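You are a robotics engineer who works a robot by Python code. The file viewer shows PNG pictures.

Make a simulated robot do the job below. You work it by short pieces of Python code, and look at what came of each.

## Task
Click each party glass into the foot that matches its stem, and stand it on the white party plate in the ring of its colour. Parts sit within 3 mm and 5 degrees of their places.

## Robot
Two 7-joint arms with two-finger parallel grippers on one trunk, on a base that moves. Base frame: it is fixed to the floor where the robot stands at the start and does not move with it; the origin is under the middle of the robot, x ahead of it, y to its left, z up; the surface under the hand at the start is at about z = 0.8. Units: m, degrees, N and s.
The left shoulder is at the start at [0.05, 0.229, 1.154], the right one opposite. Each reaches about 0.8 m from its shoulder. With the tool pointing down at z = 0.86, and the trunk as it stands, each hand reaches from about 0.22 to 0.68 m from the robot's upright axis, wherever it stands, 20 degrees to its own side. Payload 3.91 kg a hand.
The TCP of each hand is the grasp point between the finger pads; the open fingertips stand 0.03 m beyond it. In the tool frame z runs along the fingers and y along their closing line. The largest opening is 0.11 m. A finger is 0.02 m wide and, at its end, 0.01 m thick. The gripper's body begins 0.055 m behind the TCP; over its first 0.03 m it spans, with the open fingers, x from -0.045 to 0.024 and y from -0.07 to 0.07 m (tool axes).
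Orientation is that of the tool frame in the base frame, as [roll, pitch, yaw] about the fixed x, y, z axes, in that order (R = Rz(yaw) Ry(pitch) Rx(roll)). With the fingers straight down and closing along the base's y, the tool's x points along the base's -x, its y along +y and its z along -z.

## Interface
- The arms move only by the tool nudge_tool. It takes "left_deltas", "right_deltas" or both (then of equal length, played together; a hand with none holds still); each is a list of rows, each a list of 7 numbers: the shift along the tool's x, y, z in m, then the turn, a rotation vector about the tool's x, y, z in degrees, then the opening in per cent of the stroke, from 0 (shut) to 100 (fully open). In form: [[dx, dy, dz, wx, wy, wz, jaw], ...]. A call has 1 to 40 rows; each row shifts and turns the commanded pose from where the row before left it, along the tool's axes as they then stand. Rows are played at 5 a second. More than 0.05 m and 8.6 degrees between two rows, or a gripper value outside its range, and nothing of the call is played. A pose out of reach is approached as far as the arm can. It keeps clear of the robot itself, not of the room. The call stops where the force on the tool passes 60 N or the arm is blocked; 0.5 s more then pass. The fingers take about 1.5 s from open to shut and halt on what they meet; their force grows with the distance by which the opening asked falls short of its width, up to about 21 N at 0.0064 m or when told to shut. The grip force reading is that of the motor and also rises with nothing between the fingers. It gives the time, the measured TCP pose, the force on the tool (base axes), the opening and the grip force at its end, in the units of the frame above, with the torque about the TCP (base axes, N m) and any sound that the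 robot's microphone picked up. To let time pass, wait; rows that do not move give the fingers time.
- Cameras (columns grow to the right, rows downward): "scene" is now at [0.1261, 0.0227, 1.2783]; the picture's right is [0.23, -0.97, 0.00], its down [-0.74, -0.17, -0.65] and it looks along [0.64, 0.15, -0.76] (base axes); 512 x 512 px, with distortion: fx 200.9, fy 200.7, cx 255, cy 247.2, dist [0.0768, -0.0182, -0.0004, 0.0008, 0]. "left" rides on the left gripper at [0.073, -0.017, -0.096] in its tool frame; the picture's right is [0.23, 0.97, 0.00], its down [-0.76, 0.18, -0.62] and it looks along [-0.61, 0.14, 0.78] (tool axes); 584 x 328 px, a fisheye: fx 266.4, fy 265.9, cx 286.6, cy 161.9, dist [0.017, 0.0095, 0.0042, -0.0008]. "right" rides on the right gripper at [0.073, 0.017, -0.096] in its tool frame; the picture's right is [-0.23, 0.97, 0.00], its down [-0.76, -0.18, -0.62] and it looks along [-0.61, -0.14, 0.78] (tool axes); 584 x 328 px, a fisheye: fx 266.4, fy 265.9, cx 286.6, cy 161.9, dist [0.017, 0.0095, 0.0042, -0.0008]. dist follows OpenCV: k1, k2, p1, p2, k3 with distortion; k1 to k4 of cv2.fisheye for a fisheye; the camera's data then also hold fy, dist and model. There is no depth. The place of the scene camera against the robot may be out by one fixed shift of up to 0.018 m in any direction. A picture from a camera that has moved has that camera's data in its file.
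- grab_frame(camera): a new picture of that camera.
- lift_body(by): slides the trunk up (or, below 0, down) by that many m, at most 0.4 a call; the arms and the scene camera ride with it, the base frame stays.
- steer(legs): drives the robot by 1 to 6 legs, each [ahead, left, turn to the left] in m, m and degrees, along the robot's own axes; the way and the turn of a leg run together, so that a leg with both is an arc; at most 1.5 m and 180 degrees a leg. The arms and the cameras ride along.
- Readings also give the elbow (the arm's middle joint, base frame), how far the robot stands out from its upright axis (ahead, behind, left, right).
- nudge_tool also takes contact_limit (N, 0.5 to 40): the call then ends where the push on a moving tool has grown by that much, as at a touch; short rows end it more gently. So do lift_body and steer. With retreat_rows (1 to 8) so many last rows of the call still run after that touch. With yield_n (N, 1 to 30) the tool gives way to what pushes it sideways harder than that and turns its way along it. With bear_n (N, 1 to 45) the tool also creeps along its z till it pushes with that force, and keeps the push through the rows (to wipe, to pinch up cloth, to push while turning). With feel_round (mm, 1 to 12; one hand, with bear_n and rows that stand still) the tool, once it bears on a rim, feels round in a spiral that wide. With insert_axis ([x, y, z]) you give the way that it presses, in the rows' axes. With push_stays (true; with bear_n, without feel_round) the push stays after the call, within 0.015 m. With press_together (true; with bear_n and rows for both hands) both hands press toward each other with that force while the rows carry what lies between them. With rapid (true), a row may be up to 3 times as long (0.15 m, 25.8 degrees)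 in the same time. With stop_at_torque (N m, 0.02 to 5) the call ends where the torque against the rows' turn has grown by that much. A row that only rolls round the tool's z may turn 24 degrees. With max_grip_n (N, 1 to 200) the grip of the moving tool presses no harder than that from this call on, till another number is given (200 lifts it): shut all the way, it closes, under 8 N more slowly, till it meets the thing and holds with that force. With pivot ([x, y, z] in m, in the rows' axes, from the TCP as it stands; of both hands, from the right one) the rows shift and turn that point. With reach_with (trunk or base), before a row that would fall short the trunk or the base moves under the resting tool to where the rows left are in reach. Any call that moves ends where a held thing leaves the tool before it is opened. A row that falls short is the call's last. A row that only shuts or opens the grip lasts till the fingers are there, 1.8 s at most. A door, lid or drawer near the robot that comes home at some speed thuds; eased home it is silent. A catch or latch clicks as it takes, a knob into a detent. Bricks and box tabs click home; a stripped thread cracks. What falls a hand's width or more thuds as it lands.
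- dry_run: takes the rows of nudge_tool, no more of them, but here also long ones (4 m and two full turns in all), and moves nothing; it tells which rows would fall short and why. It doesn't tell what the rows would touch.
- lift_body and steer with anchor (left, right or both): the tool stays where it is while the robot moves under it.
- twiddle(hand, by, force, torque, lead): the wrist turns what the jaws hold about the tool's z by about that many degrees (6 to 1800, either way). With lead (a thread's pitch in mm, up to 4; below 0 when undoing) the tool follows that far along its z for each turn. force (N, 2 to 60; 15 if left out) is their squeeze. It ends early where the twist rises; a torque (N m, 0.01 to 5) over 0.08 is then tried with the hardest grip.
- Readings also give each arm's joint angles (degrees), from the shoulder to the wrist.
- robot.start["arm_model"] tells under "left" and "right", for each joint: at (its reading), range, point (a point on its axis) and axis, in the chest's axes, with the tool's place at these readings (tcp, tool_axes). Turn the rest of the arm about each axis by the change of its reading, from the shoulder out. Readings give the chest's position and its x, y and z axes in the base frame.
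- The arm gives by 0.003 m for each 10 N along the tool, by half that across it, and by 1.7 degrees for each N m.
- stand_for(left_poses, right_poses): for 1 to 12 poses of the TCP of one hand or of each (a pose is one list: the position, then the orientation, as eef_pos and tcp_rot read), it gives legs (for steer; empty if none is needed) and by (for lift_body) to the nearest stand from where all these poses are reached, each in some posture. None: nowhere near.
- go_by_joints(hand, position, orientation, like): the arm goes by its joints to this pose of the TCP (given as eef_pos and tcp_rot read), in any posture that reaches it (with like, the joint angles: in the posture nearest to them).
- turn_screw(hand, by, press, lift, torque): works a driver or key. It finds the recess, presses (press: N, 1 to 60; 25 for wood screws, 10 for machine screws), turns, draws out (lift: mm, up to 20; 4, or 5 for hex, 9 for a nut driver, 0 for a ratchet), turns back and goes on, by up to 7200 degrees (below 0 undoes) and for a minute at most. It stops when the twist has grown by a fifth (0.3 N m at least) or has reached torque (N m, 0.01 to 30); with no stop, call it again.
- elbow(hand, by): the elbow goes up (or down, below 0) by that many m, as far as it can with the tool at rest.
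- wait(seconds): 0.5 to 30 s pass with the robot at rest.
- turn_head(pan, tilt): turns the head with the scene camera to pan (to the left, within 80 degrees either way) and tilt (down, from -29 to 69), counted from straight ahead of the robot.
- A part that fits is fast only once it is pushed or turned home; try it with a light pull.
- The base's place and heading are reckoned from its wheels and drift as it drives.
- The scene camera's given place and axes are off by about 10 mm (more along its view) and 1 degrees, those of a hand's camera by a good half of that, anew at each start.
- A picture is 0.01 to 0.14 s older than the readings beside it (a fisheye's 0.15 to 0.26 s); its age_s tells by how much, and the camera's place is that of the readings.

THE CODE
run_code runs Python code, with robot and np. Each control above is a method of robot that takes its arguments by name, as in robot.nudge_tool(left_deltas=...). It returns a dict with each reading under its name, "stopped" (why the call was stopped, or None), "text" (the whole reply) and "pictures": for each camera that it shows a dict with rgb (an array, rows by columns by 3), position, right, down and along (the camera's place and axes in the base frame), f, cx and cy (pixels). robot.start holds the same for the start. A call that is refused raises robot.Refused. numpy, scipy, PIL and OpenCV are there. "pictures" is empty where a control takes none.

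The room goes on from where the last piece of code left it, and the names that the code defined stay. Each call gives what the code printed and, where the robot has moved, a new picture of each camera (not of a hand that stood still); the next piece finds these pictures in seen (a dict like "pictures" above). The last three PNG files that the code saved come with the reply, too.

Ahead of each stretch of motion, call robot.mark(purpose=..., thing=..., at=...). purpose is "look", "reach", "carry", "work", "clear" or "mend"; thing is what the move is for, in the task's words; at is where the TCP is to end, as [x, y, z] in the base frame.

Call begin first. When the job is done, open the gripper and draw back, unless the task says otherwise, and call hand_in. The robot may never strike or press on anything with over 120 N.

Request:
begin()

```text
The code runs in /workdir/runs/start0.
clock: 0.0
left_eef_pos: [0.413, 0.1903, 1.0485]
left_tcp_rot: [180.0, -0.1, -179.9]
left_wrist_force: [-0.4, -0.6, 0.1]
left_ft_torque: [-0.01, 0.02, 0.02]
left_gripper_width: 0.11
left_grasp_force: 0.0
left_joint angles: [77.1, 43.4, -57.6, 112.0, 89.8, -115.2, 66.0]
left_elbow: [0.2839, 0.4309, 1.1084]
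right_eef_pos: [0.4158, -0.5145, 1.0497]
right_tcp_rot: [-180.0, 0.0, -179.8]
right_wrist_force: [0.0, -0.2, 0.5]
right_ft_torque: [0.02, 0.02, 0.01]
right_gripper_width: 0.1098
right_grasp_force: 0.1
right_joint angles: [114.0, -3.9, 102.7, 86.3, 65.1, 81.5, 102.1]
right_elbow: [0.3376, -0.2284, 1.2773]
trunk travel left (down, up): [-0.374, 0.129]
robot x, y, heading: [-0.0004, 0.0005, -0.0]
stands out: [0.461, 0.295, 0.5, 0.585]
chest position: [0.0008, 0.0002, 1.1543]
chest axes: [[1.0, 0.0, 0.0], [0.0, 1.0, 0.0], [0.0, 0.0, 1.0]]
head pan, tilt: [13.2, 49.2]
at 0 s; pictures: scene, right, left
```

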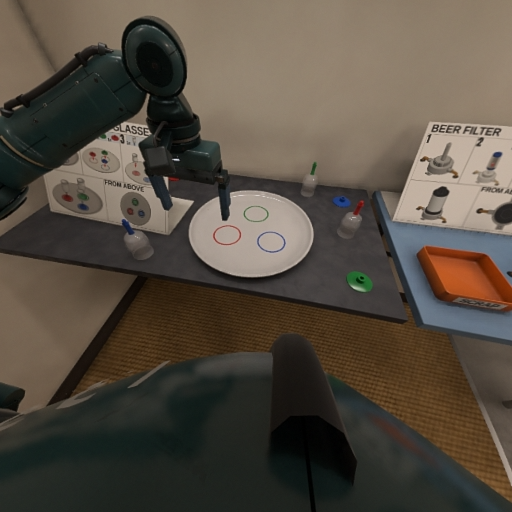

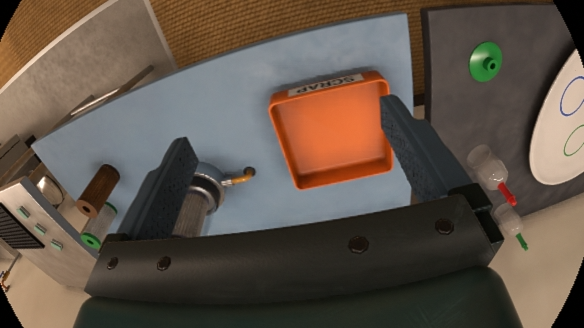

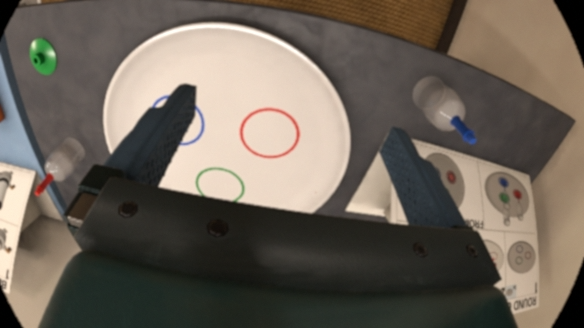

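```python
import cv2, os
from PIL import Image
print(robot.start.keys())
P=robot.start['pictures']
for k,v in P.items():
    print(k,{a:(b if a!='rgb' else b.shape) for a,b in v.items()})
print(robot.start['arm_model'])
def crop(p,box,s,name):
    im=Image.fromarray(p['rgb']).crop(box)
    im=im.resize((im.width*s,im.height*s),Image.BICUBIC); im.save(name)
crop(P['scene'],(0,100,220,280),5,'a.png')
crop(P['scene'],(200,140,420,320),5,'b.png')
crop(P['left'],(340,40,584,328),4,'c.png')
```

```text
dict_keys(['stopped', 'text', 'clock', 'left_eef_pos', 'left_tcp_rot', 'left_wrist_force', 'left_ft_torque', 'left_gripper_width', 'left_grasp_force', 'left_joint angles', 'left_elbow', 'right_eef_pos', 'right_tcp_rot', 'right_wrist_force', 'right_ft_torque', 'right_gripper_width', 'right_grasp_force', 'right_joint angles', 'right_elbow', 'trunk travel left (down, up)', 'robot x, y, heading', 'stands out', 'chest position', 'chest axes', 'head pan, tilt', 'pictures', 'arm_model'])
scene {'position': array([0.1261, 0.0227, 1.2783]), 'right': array([ 0.229 , -0.9734,  0.    ]), 'down': array([-0.7364, -0.1732, -0.654 ]), 'along': array([ 0.6366,  0.1497, -0.7565]), 'f': 200.9, 'cx': 255.0, 'cy': 247.2, 'fy': 200.7, 'dist': array([ 0.0768, -0.0182, -0.0004,  0.0008,  0.    ]), 'model': 'radial', 'age_s': 0.107, 'rgb': (512, 512, 3)}
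right {'position': array([ 0.3445, -0.4976,  1.1446]), 'right': array([2.258e-01, 9.742e-01, 7.000e-04]), 'down': array([ 0.7607, -0.1769,  0.6245]), 'along': array([ 0.6085, -0.1405, -0.781 ]), 'f': 266.4, 'cx': 286.6, 'cy': 161.9, 'fy': 265.9, 'dist': array([ 0.017 ,  0.0095,  0.0042, -0.0008]), 'model': 'fisheye', 'age_s': 0.215, 'rgb': (328, 584, 3)}
left {'position': array([0.3403, 0.1717, 1.1441]), 'right': array([-0.2288,  0.9735, -0.0012]), 'down': array([0.7613, 0.1797, 0.6231]), 'along': array([ 0.6067,  0.1417, -0.7821]), 'f': 266.4, 'cx': 286.6, 'cy': 161.9, 'fy': 265.9, 'dist': array([ 0.017 ,  0.0095,  0.0042, -0.0008]), 'model': 'fisheye', 'age_s': 0.254, 'rgb': (328, 584, 3)}
{'left': {'at': [77.07, 43.38, -57.57, 112.03, 89.81, -115.17, 65.97], 'range': [[-66.0, 170.0], [-23.0, 147.0], [-147.0, 147.0], [2.0, 144.0], [-164.0, 164.0], [-115.0, 115.0], [-172.0, 172.0]], 'point': [[0.05, 0.1646, 0.0], [0.05, 0.229, 0.0], [0.1159, 0.2929, -0.0151], [0.2833, 0.4296, -0.0425], [0.337, 0.3584, -0.0018], [0.4123, 0.1899, 0.085], [0.4123, 0.1898, 0.03]], 'axis': [[0.0, -1.0, 0.0], [0.2237, 0.0, 0.9747], [-0.7084, -0.6868, 0.1626], [0.1701, -0.3898, -0.9051], [-0.3691, 0.8264, -0.4253], [-0.9131, -0.4078, 0.0003], [0.0002, 0.0001, 1.0]], 'slides': [False, False, False, False, False, False, False], 'tcp': [0.4123, 0.1898, -0.105], 'tool_axes': [[-1.0, -0.0006, 0.0002], [-0.0006, 1.0, -0.0001], [-0.0002, -0.0001, -1.0]]}, 'right': {'at': [114.0, -3.87, 102.69, 86.26, 65.12, 81.53, 102.12], 'range': [[-66.0, 170.0], [-23.0, 147.0], [-147.0, 147.0], [2.0, 144.0], [-164.0, 164.0], [-115.0, 115.0], [-172.0, 172.0]], 'point': [[0.05, -0.1646, 0.0], [0.05, -0.229, 0.0], [0.1348, -0.2227, 0.0377], [0.3355, -0.2275, 0.1223], [0.3736, -0.3177, 0.1165], [0.4161, -0.515, 0.0866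], [0.4161, -0.515, 0.0316]], 'axis': [[0.0, -1.0, 0.0], [0.4068, 0.0, -0.9135], [0.9114, 0.0676, 0.4058], [0.3833, 0.2191, -0.8973], [0.2086, -0.9669, -0.147], [0.9775, 0.2109, 0.0002], [0.0002, -0.0002, -1.0]], 'slides': [False, False, False, False, False, False, False], 'tcp': [0.4162, -0.515, -0.1034], 'tool_axes': [[-1.0, -0.0009, -0.0002], [-0.0009, 1.0, -0.0002], [0.0002, -0.0002, -1.0]]}}
at 0 s; pictures: a.png, b.png, c.png
```

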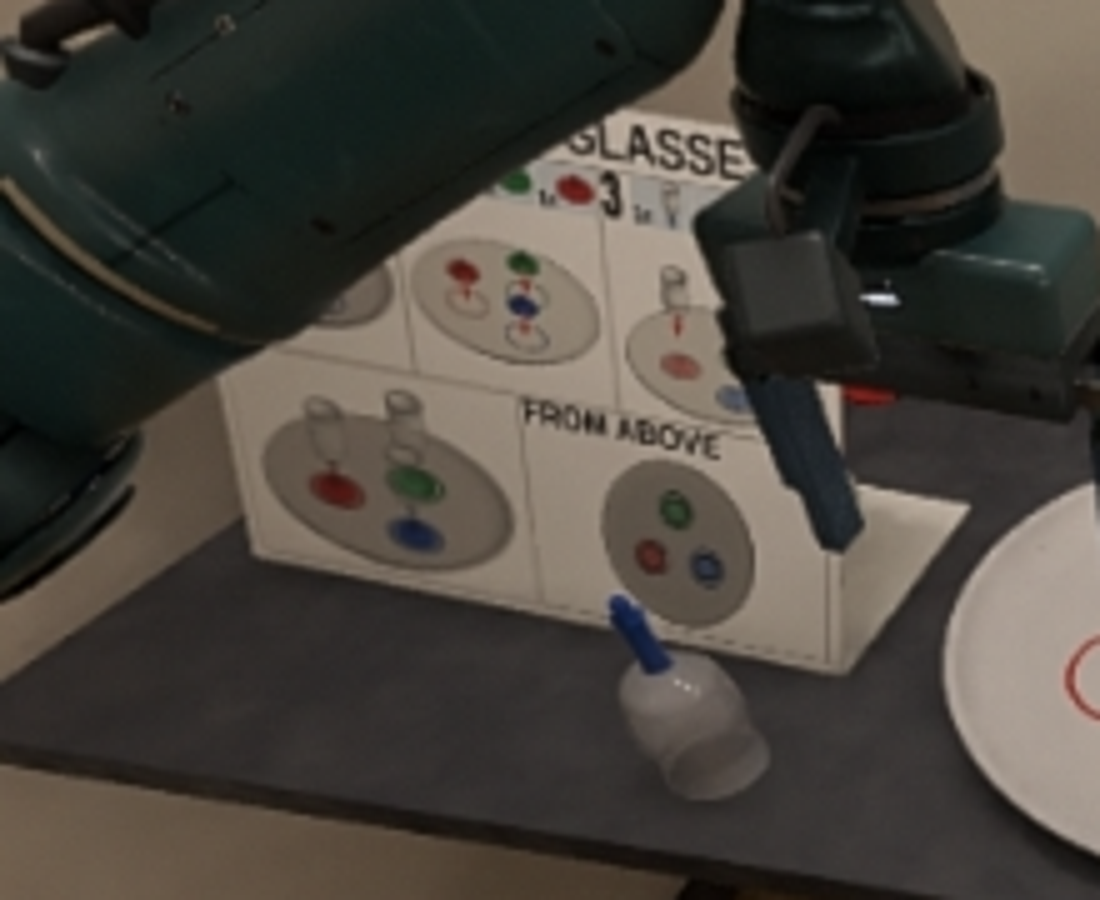

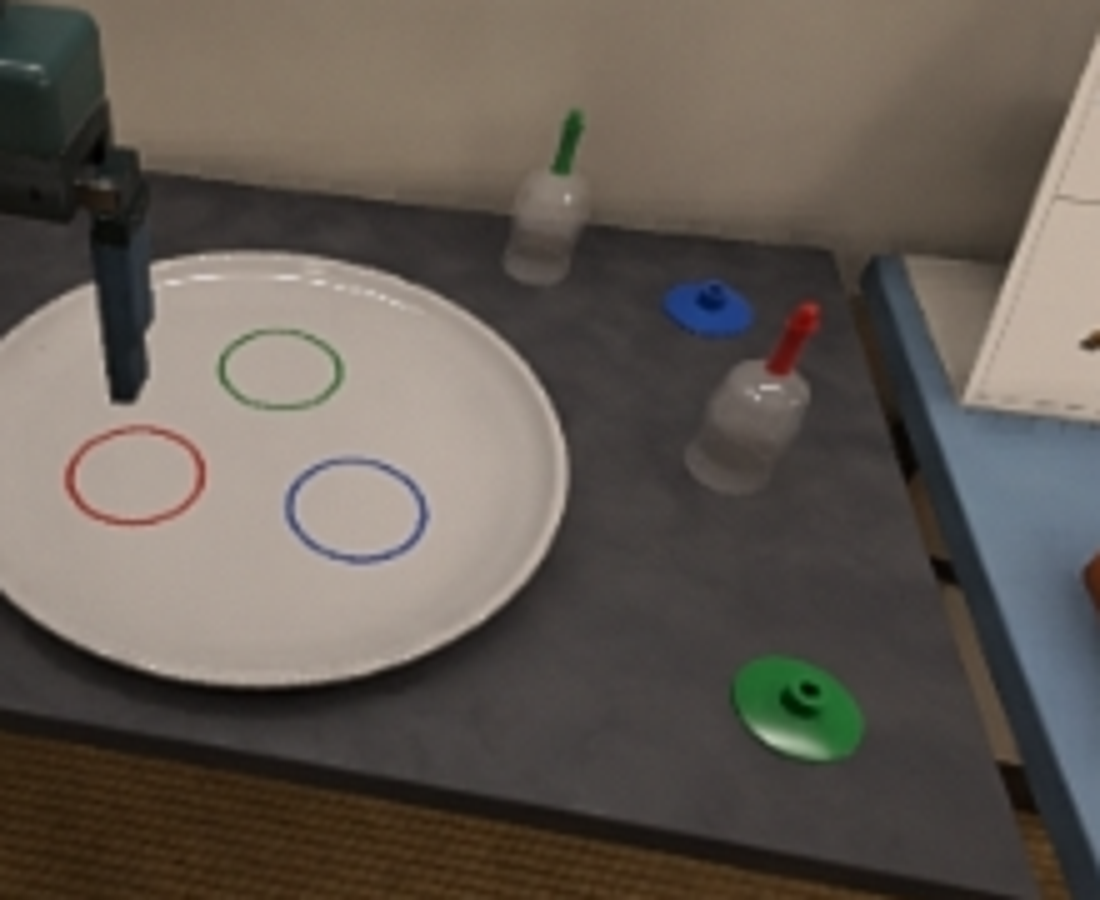

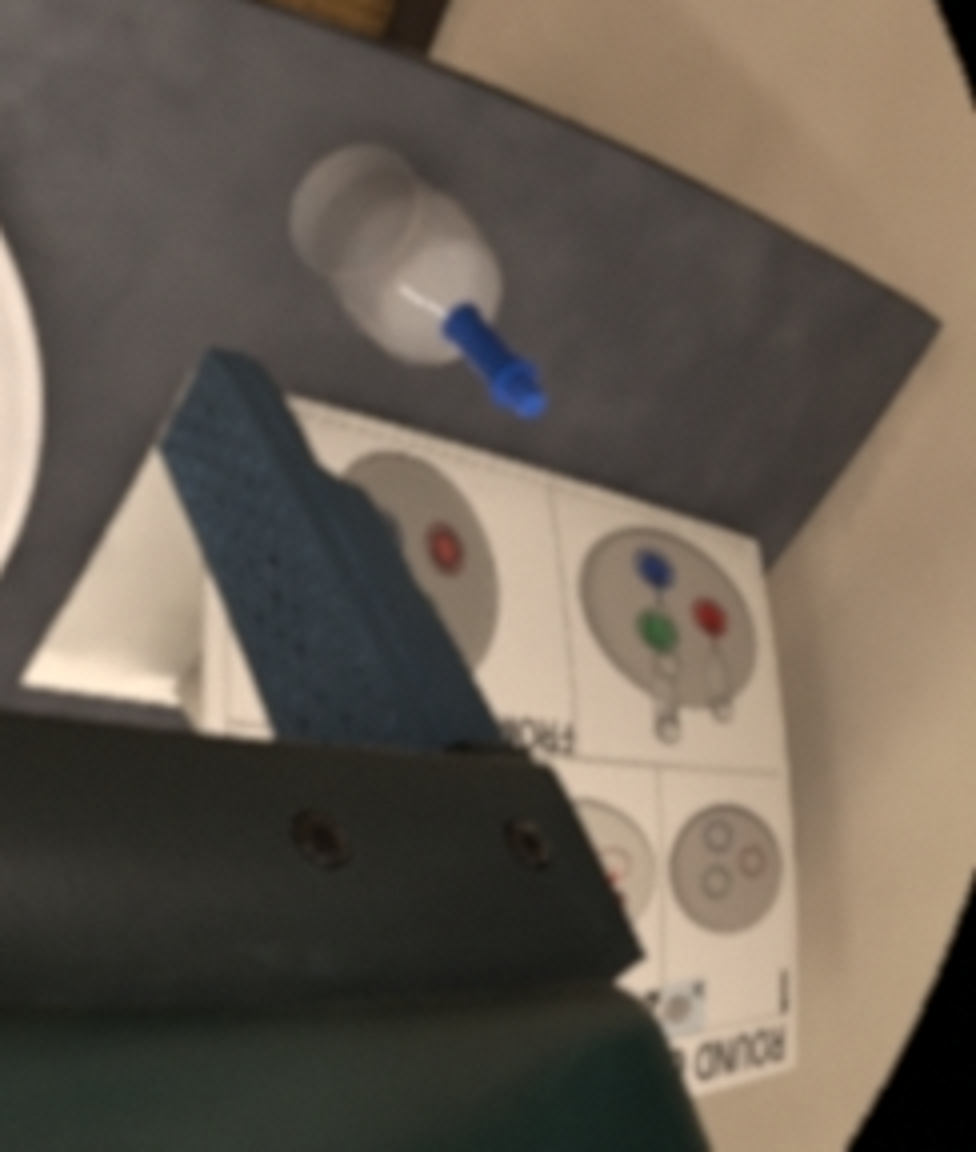

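```python
from scipy.spatial.transform import Rotation as Rot
from scipy.optimize import least_squares
np.set_printoptions(precision=4,suppress=True,linewidth=160)
def KK(p): return np.array([[p['f'],0,p['cx']],[0,p['fy'],p['cy']],[0,0,1.]])
def RR(p):
    M=np.array([p['right'],p['down'],p['along']]).T
    u,s,vt=np.linalg.svd(M); return u@vt
def rays(p,uv):
    uv=np.array(uv,float).reshape(-1,1,2)
    if p['model']=='fisheye':
        n=cv2.fisheye.undistortPoints(uv,KK(p),np.array(p['dist'],float))
    else:
        n=cv2.undistortPointsIter(uv,KK(p),np.array(p['dist'],float),None,None,(3,50,1e-9))
    n=n.reshape(-1,2)
    d=np.c_[n,np.ones(len(n))]@RR(p).T
    return d/np.linalg.norm(d,axis=1)[:,None]
def proj(p,X):
    X=np.array(X,float).reshape(-1,3)
    c=(X-p['position'])@RR(p)
    D=p['dist']
    if p['model']=='fisheye':
        r=np.hypot(c[:,0],c[:,1]); th=np.arctan2(r,c[:,2])
        td=th*(1+D[0]*th**2+D[1]*th**4+D[2]*th**6+D[3]*th**8)
        x=c[:,0]/np.maximum(r,1e-12)*td; y=c[:,1]/np.maximum(r,1e-12)*td
    else:
        a=c[:,0]/c[:,2]; b=c[:,1]/c[:,2]; r2=a*a+b*b
        k=1+D[0]*r2+D[1]*r2**2+D[4]*r2**3
        x=a*k+2*D[2]*a*b+D[3]*(r2+2*a*a); y=b*k+D[2]*(r2+2*b*b)+2*D[3]*a*b
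    return np.c_[p['f']*x+p['cx'],p['fy']*y+p['cy']]
def onz(p,uv,z):
    d=rays(p,uv); t=(z-p['position'][2])/d[:,2]
    return p['position']+d*t[:,None]
def tri(obs):
    A=np.zeros((3,3));b=np.zeros(3);L=[]
    for p,uv in obs:
        d=rays(p,uv)[0]; M=np.eye(3)-np.outer(d,d); A+=M; b+=M@p['position']; L.append((M,p['position']))
    x=np.linalg.solve(A,b)
    return x,[round(float(np.linalg.norm(M@(x-o))),4) for M,o in L]
def avg(cam,n=8):
    fr=[robot.grab_frame(camera=cam)['pictures'][cam] for i in range(n)]
    p=dict(fr[-1]); p['rgbf']=np.mean([f['rgb'].astype(float) for f in fr],0); p['rgb']=p['rgbf'].round().astype(np.uint8); return p
r=robot.grab_frame(camera='scene'); print(r['text'])
S0=avg('scene');L0=avg('left');R0=avg('right')
from PIL import ImageDraw
def crop(p,box,s,name,pts=None,grid=10,gain=1.0):
    a=np.clip(p['rgb'].astype(float)*gain,0,255).astype(np.uint8)
    im=Image.fromarray(a).crop(box)
    im=im.resize((im.width*s,im.height*s),Image.BICUBIC)
    d=ImageDraw.Draw(im)
    if grid:
        for u in range((box[0]//grid+1)*grid,box[2],grid):
            x=(u-box[0]+.5)*s; d.line([x,0,x,8],fill='yellow'); d.text((x-8,10),str(u),fill='yellow')
        for v in range((box[1]//grid+1)*grid,box[3],grid):
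            y=(v-box[1]+.5)*s; d.line([0,y,8,y],fill='yellow'); d.text((10,y-5),str(v),fill='yellow')
    if pts is not None:
        for u,v in np.array(pts).reshape(-1,2):
            x=(u-box[0]+.5)*s;y=(v-box[1]+.5)*s; d.ellipse([x-1,y-1,x+1,y+1],fill='cyan')
    if name: im.save(name)
    return im
crop(S0,(290,150,390,250),10,'a.png',gain=1.3)
crop(R0,(440,20,584,270),5,'b.png')
crop(L0,(0,20,144,220),5,'c.png')
```

```text
taken
at 0 s; pictures: a.png, b.png, c.png
```

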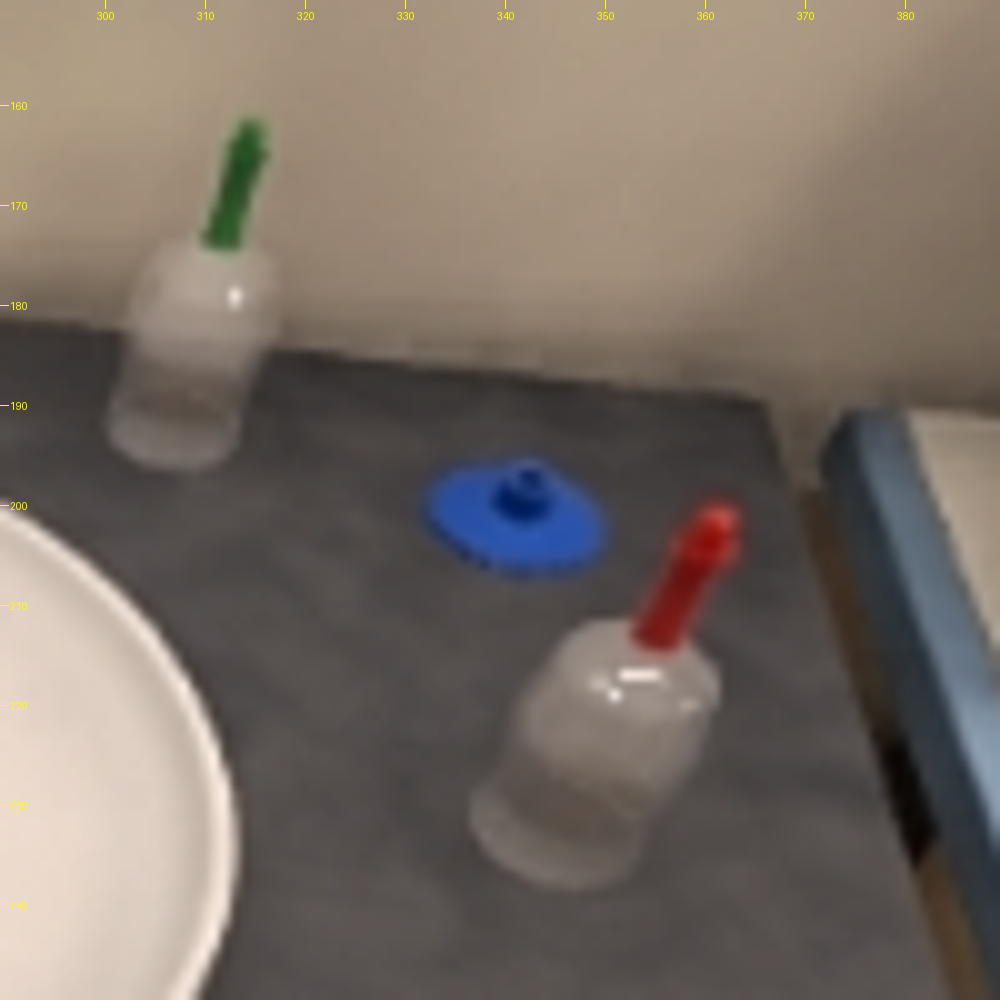

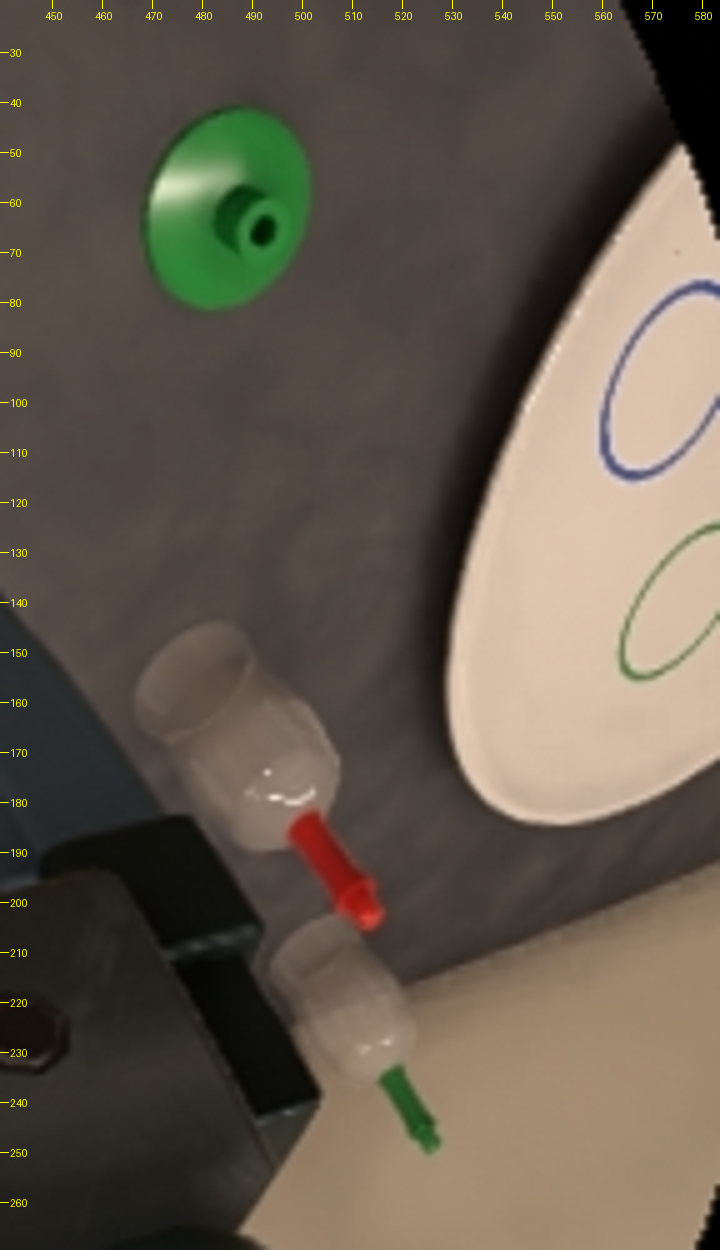

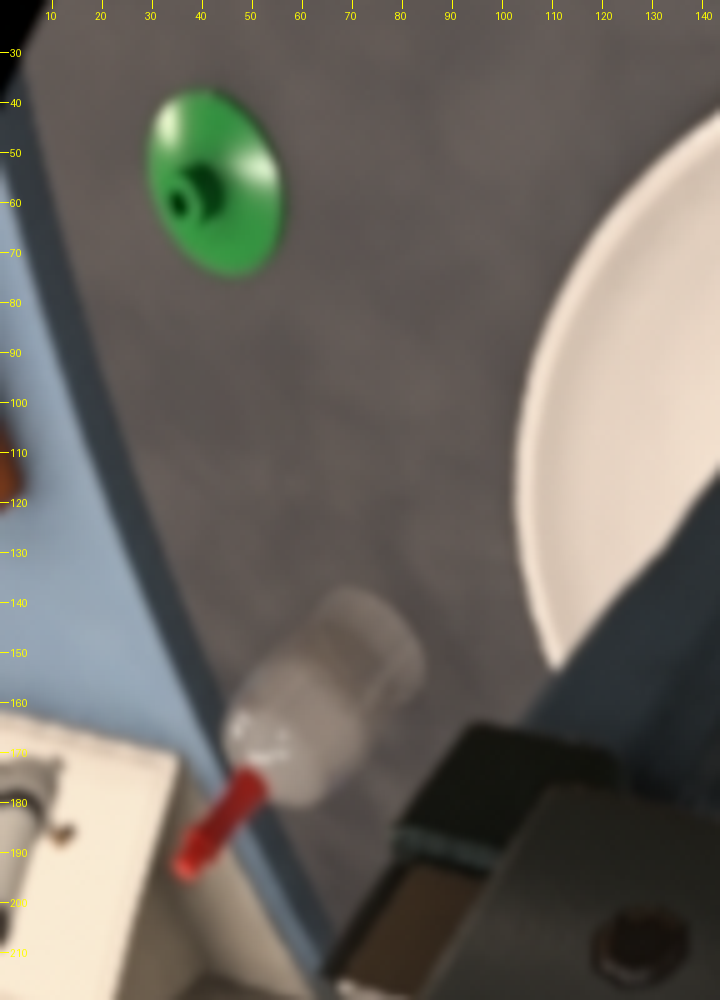

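```python
crop(S0,(335,255,415,335),12,'a.png',gain=1.3)
crop(S0,(100,160,210,270),9,'b.png',gain=1.5)
crop(L0,(400,60,500,160),10,'c.png')
def ringpts(p,box,col):
    a=p['rgbf'][box[1]:box[3],box[0]:box[2]]
    bg=np.median(a.reshape(-1,3),0); n=a/bg
    i={'r':0,'g':1,'b':2}[col]; o=[j for j in range(3) if j!=i]
    s=n[...,i]-n[...,o].max(-1)
    m=(s>0.08)&(a.sum(-1)>190)
    v,u=np.nonzero(m); return np.c_[u+box[0],v+box[1]],s[m]
def fitc(X,w=None):
    if w is None: w=np.ones(len(X))
    c=X[:,:2].mean(0)
    r=least_squares(lambda q:(np.linalg.norm(X[:,:2]-q[:2],axis=1)-q[2])*np.sqrt(w/w.mean()),[c[0],c[1],.03],loss='soft_l1',f_scale=.001)
    return r.x,np.std(r.fun)
RB={('S','r'):(S0,(208,220,246,250)),('S','g'):(S0,(238,200,275,227)),('S','b'):(S0,(252,227,292,258)),
 ('L','r'):(L0,(230,100,310,165)),('L','g'):(L0,(190,162,250,200)),('R','b'):(R0,(555,70,584,120)),('R','g'):(R0,(558,120,584,160))}
for k,(p,b) in RB.items():
    uv,w=ringpts(p,b,k[1]); print(k,len(uv),fitc(onz(p,uv,.805),w))
print('gfoot hole',tri([(R0,(492.2,65.5)),(L0,(35.2,60))]))
print('red tip',tri([(R0,(513.5,203)),(L0,(36.5,193))]), tri([(R0,(513.5,203)),(L0,(36.5,193)),(S0,(361.7,201.2))]))
print('green tip',tri([(R0,(525.8,249)),(S0,(314.7,162.2))]))
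```

```text
('S', 'r') 212 (array([0.5575, 0.2195, 0.0433]), np.float64(0.0029585061834251636))
('S', 'g') 43 (array([0.6837, 0.1517, 0.0428]), np.float64(0.0019784895765194207))
('S', 'b') 222 (array([0.5607, 0.0732, 0.0427]), np.float64(0.003095603987066958))
('L', 'r') 867 (array([0.5571, 0.1952, 0.043 ]), np.float64(0.002090572005007967))
('L', 'g') 287 (array([0.6858, 0.1281, 0.0428]), np.float64(0.001732938445483521))
('R', 'b') 270 (array([0.5749, 0.0462, 0.0439]), np.float64(0.002995160810279735))
('R', 'g') 26 (array([0.7011, 0.1287, 0.0443]), np.float64(0.0017465077620612095))
gfoot hole (array([ 0.4868, -0.2161,  0.8151]), [0.0034, 0.0034])
red tip (array([ 0.6814, -0.1927,  0.9239]), [0.0034, 0.0034]) (array([ 0.683 , -0.1816,  0.9183]), [0.0096, 0.0112, 0.0158])
green tip (array([ 0.9192, -0.0265,  0.9079]), [0.0096, 0.0096])
at 0 s; pictures: a.png, b.png, c.png
```

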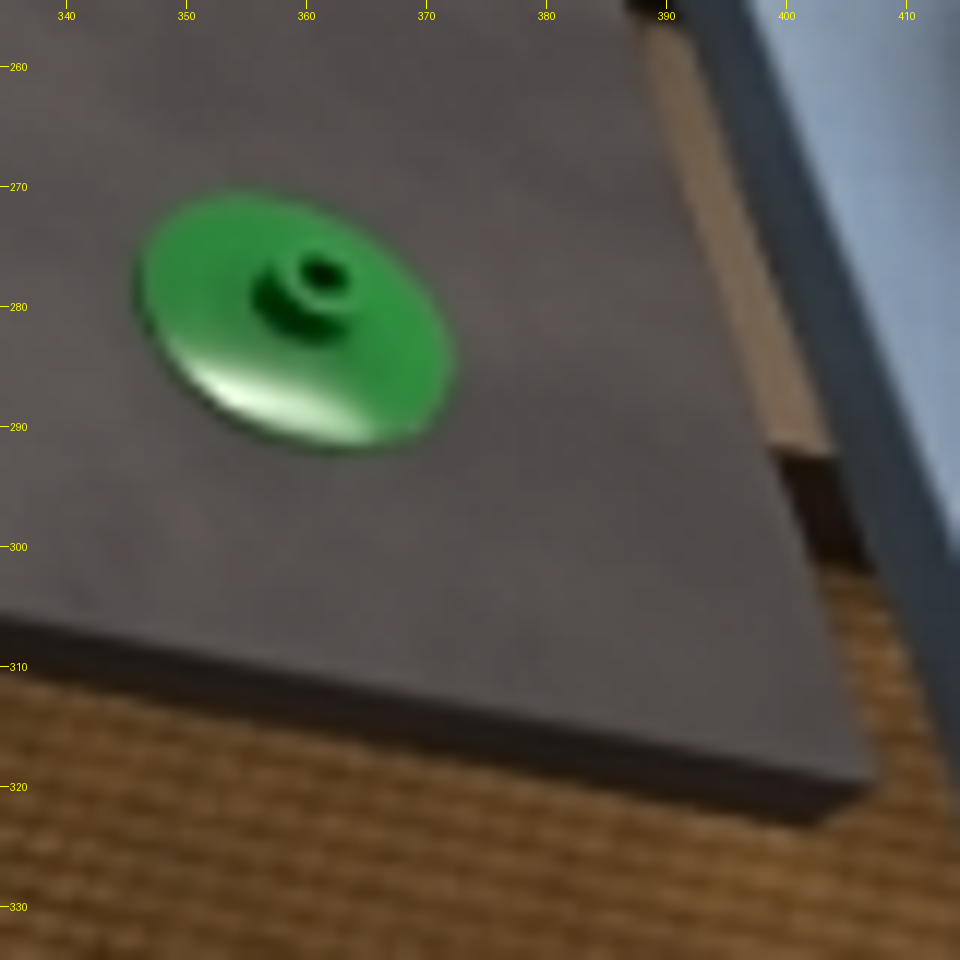

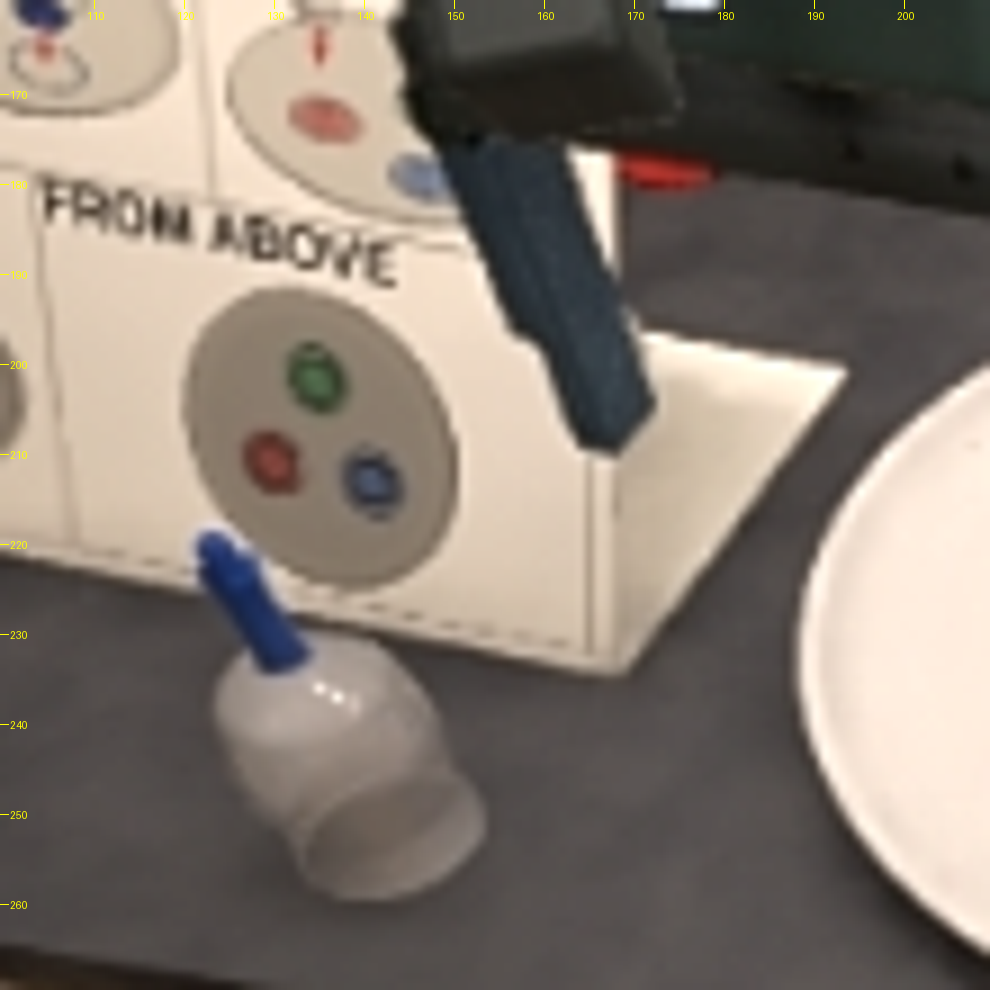

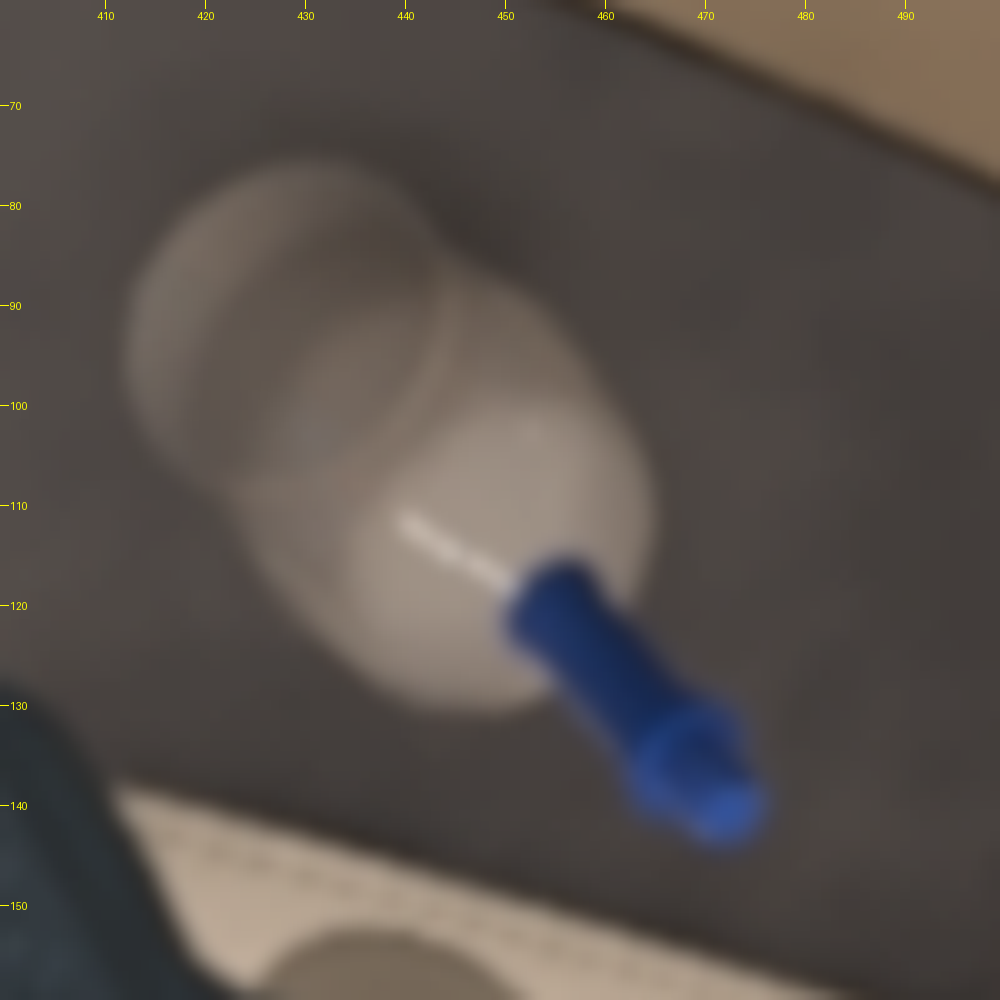

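```python
CAL={'scene':np.zeros(6),'left':np.zeros(6),'right':np.zeros(6)}
def cor(p,cam=None,c=None):
    cam=cam or p['cam']
    c=CAL[cam] if c is None else c
    q=dict(p); M=RR(p); q['position']=p['position']+M@c[:3]
    M2=M@Rot.from_rotvec(c[3:6]).as_matrix()
    q['right'],q['down'],q['along']=M2.T; return q
S0['cam']='scene';L0['cam']='left';R0['cam']='right'
ptobs=[('gf',S0,(361.3,277.4)),('gf',R0,(492.2,65.5)),('gf',L0,(35.2,60)),
('rt',R0,(513.5,203)),('rt',L0,(36.5,193)),('rt',S0,(361.7,201.2)),
('gt',R0,(525.8,249)),('gt',S0,(314.7,162.2)),('bt',S0,(122.9,219.9)),('bt',L0,(472.3,140.5)),
('rb',R0,(478.2,156)),('rb',S0,(345.2,232.3)),('bb',L0,(428.5,92.3)),('bb',S0,(143,252.5)),('gb',S0,(306.9,192.3)),('gb',R0,(502.5,210.3))]
rings={k:ringpts(p,b,k[1])+(p,) for k,(p,b) in RB.items()}
def unpack(x):
    c={'scene':x[0:6],'left':x[6:12],'right':x[12:18]}
    zt,zp,hg,hf,rr=x[18:23]; xy=x[23:].reshape(-1,2)
    P={'gf':[*xy[0],zt+hf],'rt':[*xy[1],zt+hg],'gt':[*xy[2],zt+hg],'bt':[*xy[3],zt+hg],'rb':[*xy[1],zt],'gb':[*xy[2],zt],'bb':[*xy[3],zt]}
    return c,P,dict(r=xy[4],g=xy[5],b=xy[6]),zt,zp,rr
def res(x):
    c,P,Rg,zt,zp,rr=unpack(x); o=[]
    for n,p,uv in ptobs: o+=list((proj(cor(p,c=c[p['cam']]),P[n])[0]-uv)/0.5)
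    for k,(uv,w,p) in rings.items():
        X=onz(cor(p,c=c[p['cam']]),uv,zp); o+=list((np.linalg.norm(X[:,:2]-Rg[k[1]],axis=1)-rr)/0.003*np.sqrt(w/w.sum()*30))
    o+=list(c['scene']/np.array([.012]*3+[.015]*3))
    for h in('left','right'): o+=list(c[h]/np.array([.004]*3+[.008]*3))
    o+=[(zt-.8)/.01,(zp-zt-.006)/.005]
    return np.array(o)
x0=np.r_[np.zeros(18),.8,.805,.12,.02,.043,.487,-.216,.68,-.19,.92,-.03,.45,.46,.557,.2,.686,.128,.56,.05]
s=least_squares(res,x0); print(s.cost,s.x[18:23]); c,Pp,Rg,zt,zp,rr=unpack(s.x); print(c,Pp,Rg); print(s.fun[:32])
CAL.update(c)
Sc=cor(S0)
for n,uv,z in [('bluefoot',(342.6,197.2),zt+.02),('redfoot',(172,176),zt),('card br',(168.7,234.5),zt),('card back r',(193.5,201),zt),('card bl',(50.5,210.5),zt),('table fr',(407.5,319.5),zt),('table fl',(0,249),zt),('table back r',(365.5,189.5),zt),('table back',(240,175.5),zt),('plate L',(188.5,232),zt+.02),('plate R',(313.5,234),zt+.02),('plate F',(251,277),zt+.02),('plate B',(251,190),zt+.02),('beer card',(393,220),.83),('blue table',(420,324),.83)]:
    print(n,onz(Sc,uv,z))
Lc=cor(L0);Rc=cor(R0)
print('card br',tri([(Sc,(168.7,234.5)),(Lc,(410.5,138))]))
print('table corner',onz(Lc,(575,121),zt))
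crop(S0,(0,60,260,280),4,'a.png',gain=1.4,grid=20)
crop(S0,(340,100,512,350),4,'b.png',gain=1.3,grid=20)
crop(R0,(250,0,500,220),4,'c.png',grid=20)
```

```text
74.19100346833392 [0.7996 0.8054 0.1266 0.0181 0.0432]
{'scene': array([ 0.0123,  0.0038, -0.004 ,  0.0058,  0.0239, -0.0152]), 'left': array([-0.0024, -0.0004,  0.0008, -0.0092, -0.0028,  0.0006]), 'right': array([ 0.0036, -0.0004, -0.0015,  0.0076, -0.001 , -0.0051])} {'gf': [np.float64(0.48503369071448027), np.float64(-0.21419190084784365), np.float64(0.8176160098419473)], 'rt': [np.float64(0.677002042951129), np.float64(-0.1909702843609638), np.float64(0.9261190133441626)], 'gt': [np.float64(0.8854567438498041), np.float64(-0.04945643944945652), np.float64(0.9261190133441626)], 'bt': [np.float64(0.4324616750239102), np.float64(0.4094692027441812), np.float64(0.9261190133441626)], 'rb': [np.float64(0.677002042951129), np.float64(-0.1909702843609638), np.float64(0.7995655884986039)], 'gb': [np.float64(0.8854567438498041), np.float64(-0.04945643944945652), np.float64(0.7995655884986039)], 'bb': [np.float64(0.4324616750239102), np.float64(0.4094692027441812), np.float64(0.7995655884986039)]} {'r': array([0.5617, 0.1925]), 'g': array([0.6917, 0.1248]), 'b': array([0.5681, 0.0461])}
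[ 0.2417  0.3451  0.1358  0.1157  0.1557  0.0678  0.01   -0.1087 -0.0847 -0.1187 -0.062  -0.1315  0.6069  0.3031  0.1321 -0.4359  0.0034  0.1149  0.0046
 -0.5608  0.0622  0.2191  0.0236 -0.0094  0.1767  0.5268  0.3198 -0.41   -0.3525 -0.1863 -0.9489 -0.632 ]
bluefoot [[ 0.8534 -0.1835  0.8196]]
redfoot [[0.8482 0.5357 0.7996]]
card br [[0.5188 0.3756 0.7996]]
card back r [[0.7074 0.3745 0.7996]]
card bl [[0.5235 0.8013 0.7996]]
table fr [[ 0.4022 -0.313   0.7996]]
table fl [[0.3494 0.7858 0.7996]]
table back r [[ 0.9647 -0.2865  0.7996]]
table back [[0.939  0.2537 0.7996]]
plate L [[0.5281 0.3071 0.8196]]
plate R [[ 0.6205 -0.0834  0.8196]]
plate F [[0.4118 0.0738 0.8196]]
plate B [[0.8113 0.1715 0.8196]]
beer card [[ 0.7415 -0.334   0.83  ]]
blue table [[ 0.3806 -0.3158  0.83  ]]
card br (array([0.492 , 0.3675, 0.8403]), [0.0184, 0.0184])
table corner [[0.3518 0.829  0.7996]]
at 0 s; pictures: a.png, b.png, c.png
```

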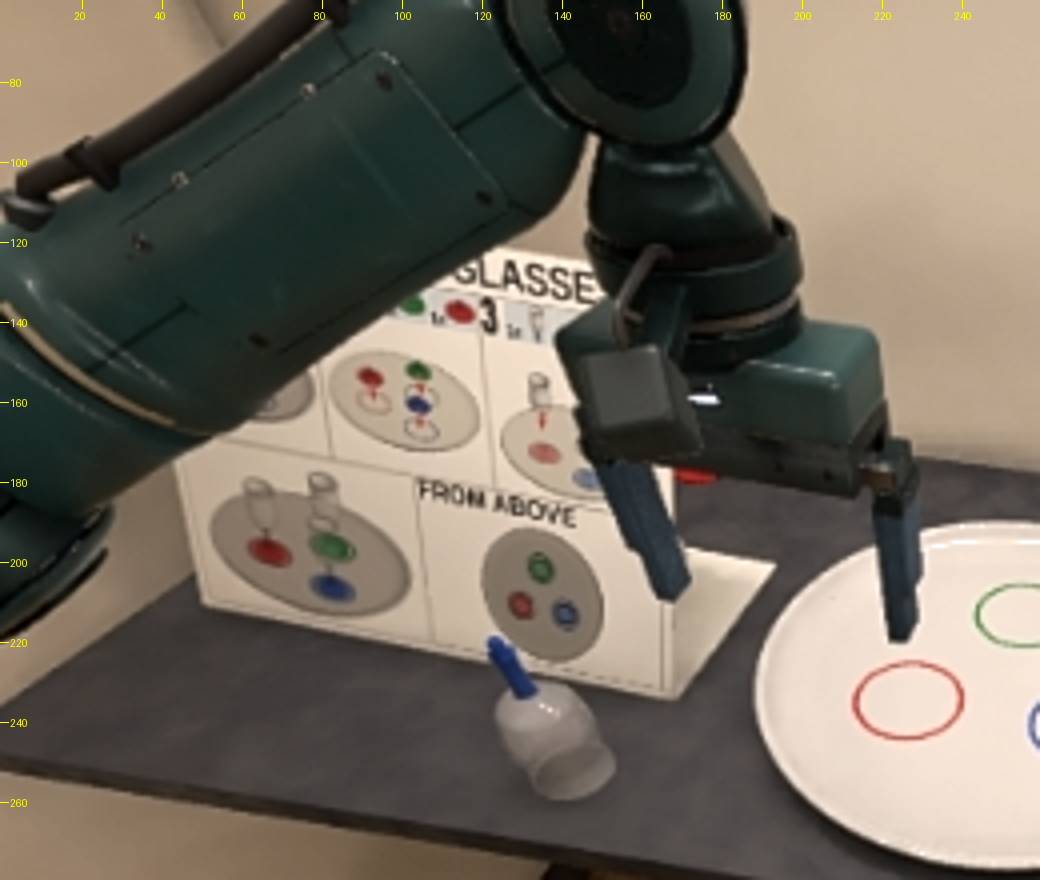

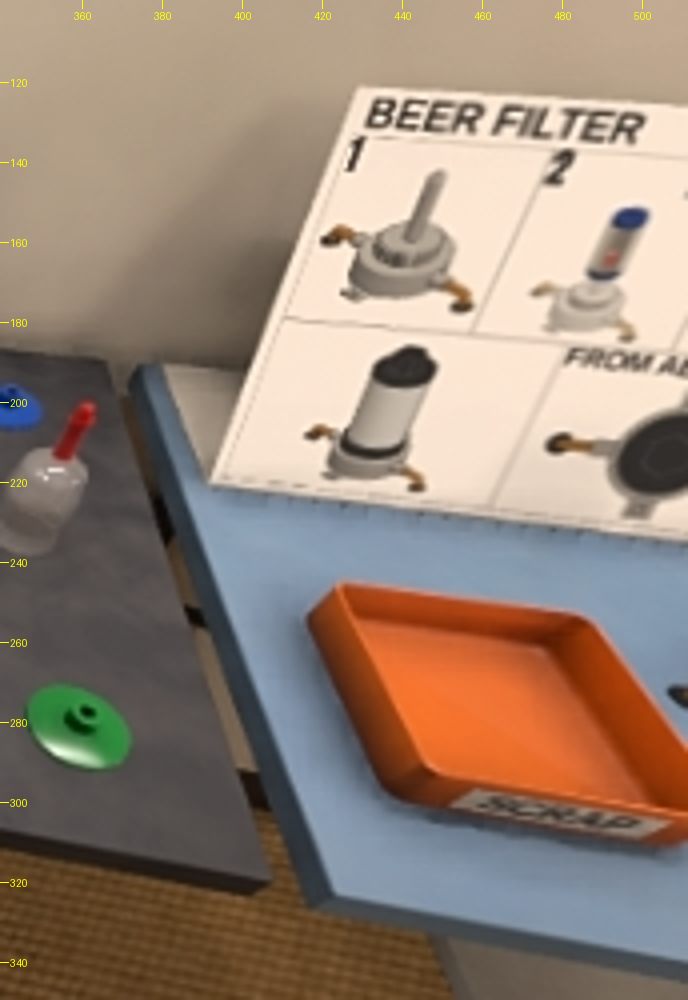

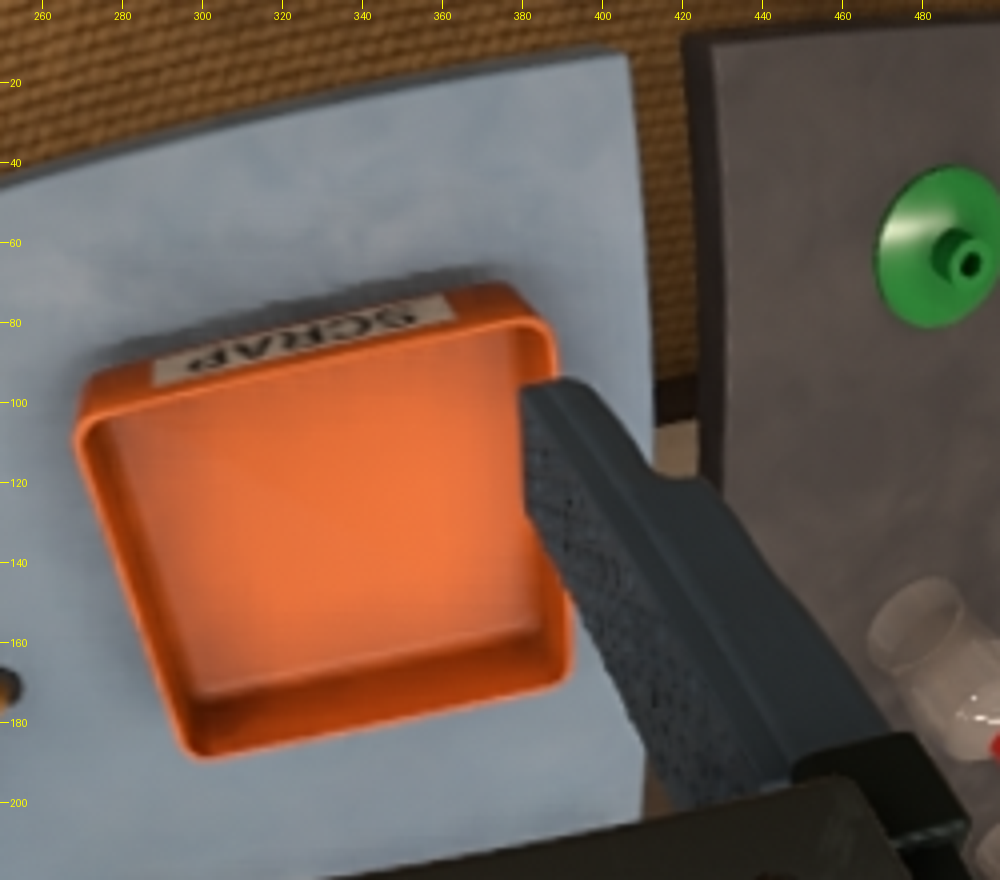

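```python
from scipy.spatial.transform import Slerp, RotationSpline
from scipy.interpolate import CubicSpline, PchipInterpolator
AM=robot.start['arm_model']
ST=dict(robot.start)
def upd(r):
    for k,v in r.items():
        if k not in('pictures',): ST[k]=v
    return r
def pose(h,r=None):
    r=r or ST
    return np.array(r[h+'_eef_pos'],float),Rot.from_euler('xyz',r[h+'_tcp_rot'],degrees=True).as_matrix()
def ori(psi,tau):
    p,t=np.radians([psi,tau])
    z=np.array([np.sin(t)*np.cos(p),np.sin(t)*np.sin(p),-np.cos(t)]);y=np.array([-np.sin(p),np.cos(p),0])
    return np.c_[np.cross(y,z),y,z]
def eul(R): return Rot.from_matrix(R).as_euler('xyz',degrees=True)
def chest(): return np.array(ST['chest position'],float),np.array(ST['chest axes'],float).T
def mkchest(x,y,hd,z=1.154): return np.array([x,y,z]),Rot.from_euler('z',hd,degrees=True).as_matrix()
def rod(a,t):
    K=np.array([[0,-a[2],a[1]],[a[2],0,-a[0]],[-a[1],a[0],0]]); return np.eye(3)+np.sin(t)*K+(1-np.cos(t))*K@K
AMn={h:{k:np.array(v,float) for k,v in AM[h].items()} for h in AM}
def fk(h,q,ch=None):
    m=AMn[h]; cp,cR=ch or chest()
    R=cR.copy();t=cp.copy();pts=[];ax=[]
    for i in range(7):
        a=m['axis'][i]/np.linalg.norm(m['axis'][i]);p=m['point'][i]
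        pts.append(R@p+t);ax.append(R@a)
        Ri=rod(a,np.radians(q[i]-m['at'][i])); t=t+R@(p-Ri@p); R=R@Ri
    return R@m['tcp']+t,R@m['tool_axes'].T,np.array(pts),np.array(ax)
def ik(h,q0,p,R,ch=None,it=30,cen=0.0):
    q=np.array(q0,float); lo,hi=AMn[h]['range'].T
    for k in range(it):
        pp,RRr,pts,ax=fk(h,q,ch)
        e=np.r_[p-pp,0.2*Rot.from_matrix(R@RRr.T).as_rotvec()]
        if np.linalg.norm(e)<1e-4 and k>0: break
        J=np.r_[np.cross(ax,pp-pts).T,0.2*ax.T]
        mg=np.minimum(q-lo,hi-q); w=np.ones(7)
        for rep in range(2):
            Jw=J*w; Jp=w[:,None]*(Jw.T@np.linalg.inv(Jw@Jw.T+1e-5*np.eye(6)))
            dq=np.degrees(Jp@e)
            tow=np.sign(dq)==np.sign(q-(lo+hi)/2)
            w=np.where(tow,np.clip(mg/25,0.02,1),1)
        dq*=min(1,15/np.abs(dq).max())
        q=np.clip(q+dq,lo,hi)
    return q,np.linalg.norm(e)
def path(p0,R0,wps,n=None,v=0.035,w=7.0,ease=True):
    # smooth path through waypoints [(p,R),...]; returns list of (p,R)
    Ps=np.array([p0]+[a for a,b in wps]); Rs=Rot.from_matrix([R0]+[b for a,b in wps])
    d=[max(np.linalg.norm(Ps[i+1]-Ps[i])/v,np.degrees((Rs[i].inv()*Rs[i+1]).magnitude())/w,1e-3) for i in range(len(Ps)-1)]
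    T=np.r_[0,np.cumsum(d)]
    if n is None: n=max(2,int(np.ceil(T[-1]))+(2 if ease else 0))
    sp=np.minimum(np.minimum(np.arange(1,n+1),np.arange(n,0,-1)),3 if ease else 1).astype(float)
    s=np.cumsum(sp)/sp.sum()*T[-1]; s[-1]=T[-1]
    fp=PchipInterpolator(T,Ps); fr=Slerp(T,Rs)
    return [(fp(a),fr(min(a,T[-1])).as_matrix()) for a in s]
def torows(p0,R0,pa,jaw):
    rows=[];p,R=p0,R0
    jw=np.broadcast_to(jaw,len(pa))
    for (a,b),j in zip(pa,jw):
        rows.append([float(x) for x in np.r_[R.T@(a-p),Rot.from_matrix(R.T@b).as_rotvec(degrees=True),j]]); p,R=a,b
    return rows
def rows_to(h,wps,jaw,**k):
    p0,R0=pose(h); return torows(p0,R0,path(p0,R0,wps,**k),jaw)
def simq(h,pa,q=None,ch=None):
    q=np.array(ST[h+'_joint angles'] if q is None else q,float); out=[]
    for p,R in pa:
        q,e=ik(h,q,p,R,ch); out.append((q,e))
    return out
Rr0=R0
for h in('left','right'): print(fk(h,ST[h+'_joint angles'])[0],pose(h)[0])
GB=np.array([.4325,.4095])
for psi,al in[(0,45),(20,45),(-20,45),(0,30)]:
    R=ori(psi,al); g=np.r_[GB,.897]-0.018*R[:,2]
    wps=[(g-0.09*R[:,2],R),(g,R)]
    o=simq('left',path(*pose('left'),wps)); print(psi,al,o[-1],fk('left',o[-1][0])[2][3])
    d=robot.dry_run(left_deltas=rows_to('left',wps,50)); print(d)
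```

```text
[0.4132 0.1903 1.0493] [0.413  0.1903 1.0485]
[ 0.4169 -0.5147  1.0508] [ 0.4158 -0.5145  1.0497]
0 45 (array([ 55.9744,  95.944 , -81.712 , 125.3004,  35.6241, -34.4321,  60.3189]), np.float64(7.094595400472794e-07)) [0.0422 0.5395 1.1636]
{'stopped': None, 'text': 'every row is in reach', 'every row is in reach': '', 'pictures': {}}
20 45 (array([ 48.5174,  88.8261, -72.7149, 129.326 ,  25.8276, -58.4497,  84.1081]), np.float64(3.065856772328697e-07)) [0.0738 0.5387 1.1419]
{'stopped': None, 'text': 'left hand would fall short: row 7, 8 (row 7: joint 4 at its end (1 is at the shoulder); short by 0.004 m and 1.0 degrees; another posture of the arm reaches the last pose; with reach_with the robot looks for a place from which the rows are in reach)', 'left hand would fall short': 'row 7, 8 (row 7: joint 4 at its end (1 is at the shoulder); short by 0.004 m and 1.0 degrees; another posture of the arm reaches the last pose; with reach_with the robot looks for a place from which the rows are in reach)', 'pictures': {}}
-20 45 (array([ 51.9554,  98.1033, -77.7106, 116.967 ,  80.3709, -20.1087,   2.8545]), np.float64(1.30014148060359e-06)) [0.0343 0.5388 1.1727]
{'stopped': None, 'text': 'every row is in reach', 'every row is in reach': '', 'pictures': {}}
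0 30 (array([ 48.9624,  90.6149, -64.6794, 119.9368,  63.481 , -51.2983,  38.958 ]), np.float64(3.2572648324083957e-07)) [0.0676 0.5393 1.1511]
{'stopped': None, 'text': 'every row is in reach', 'every row is in reach': '', 'pictures': {}}
at 0 s; pictures: scene
```

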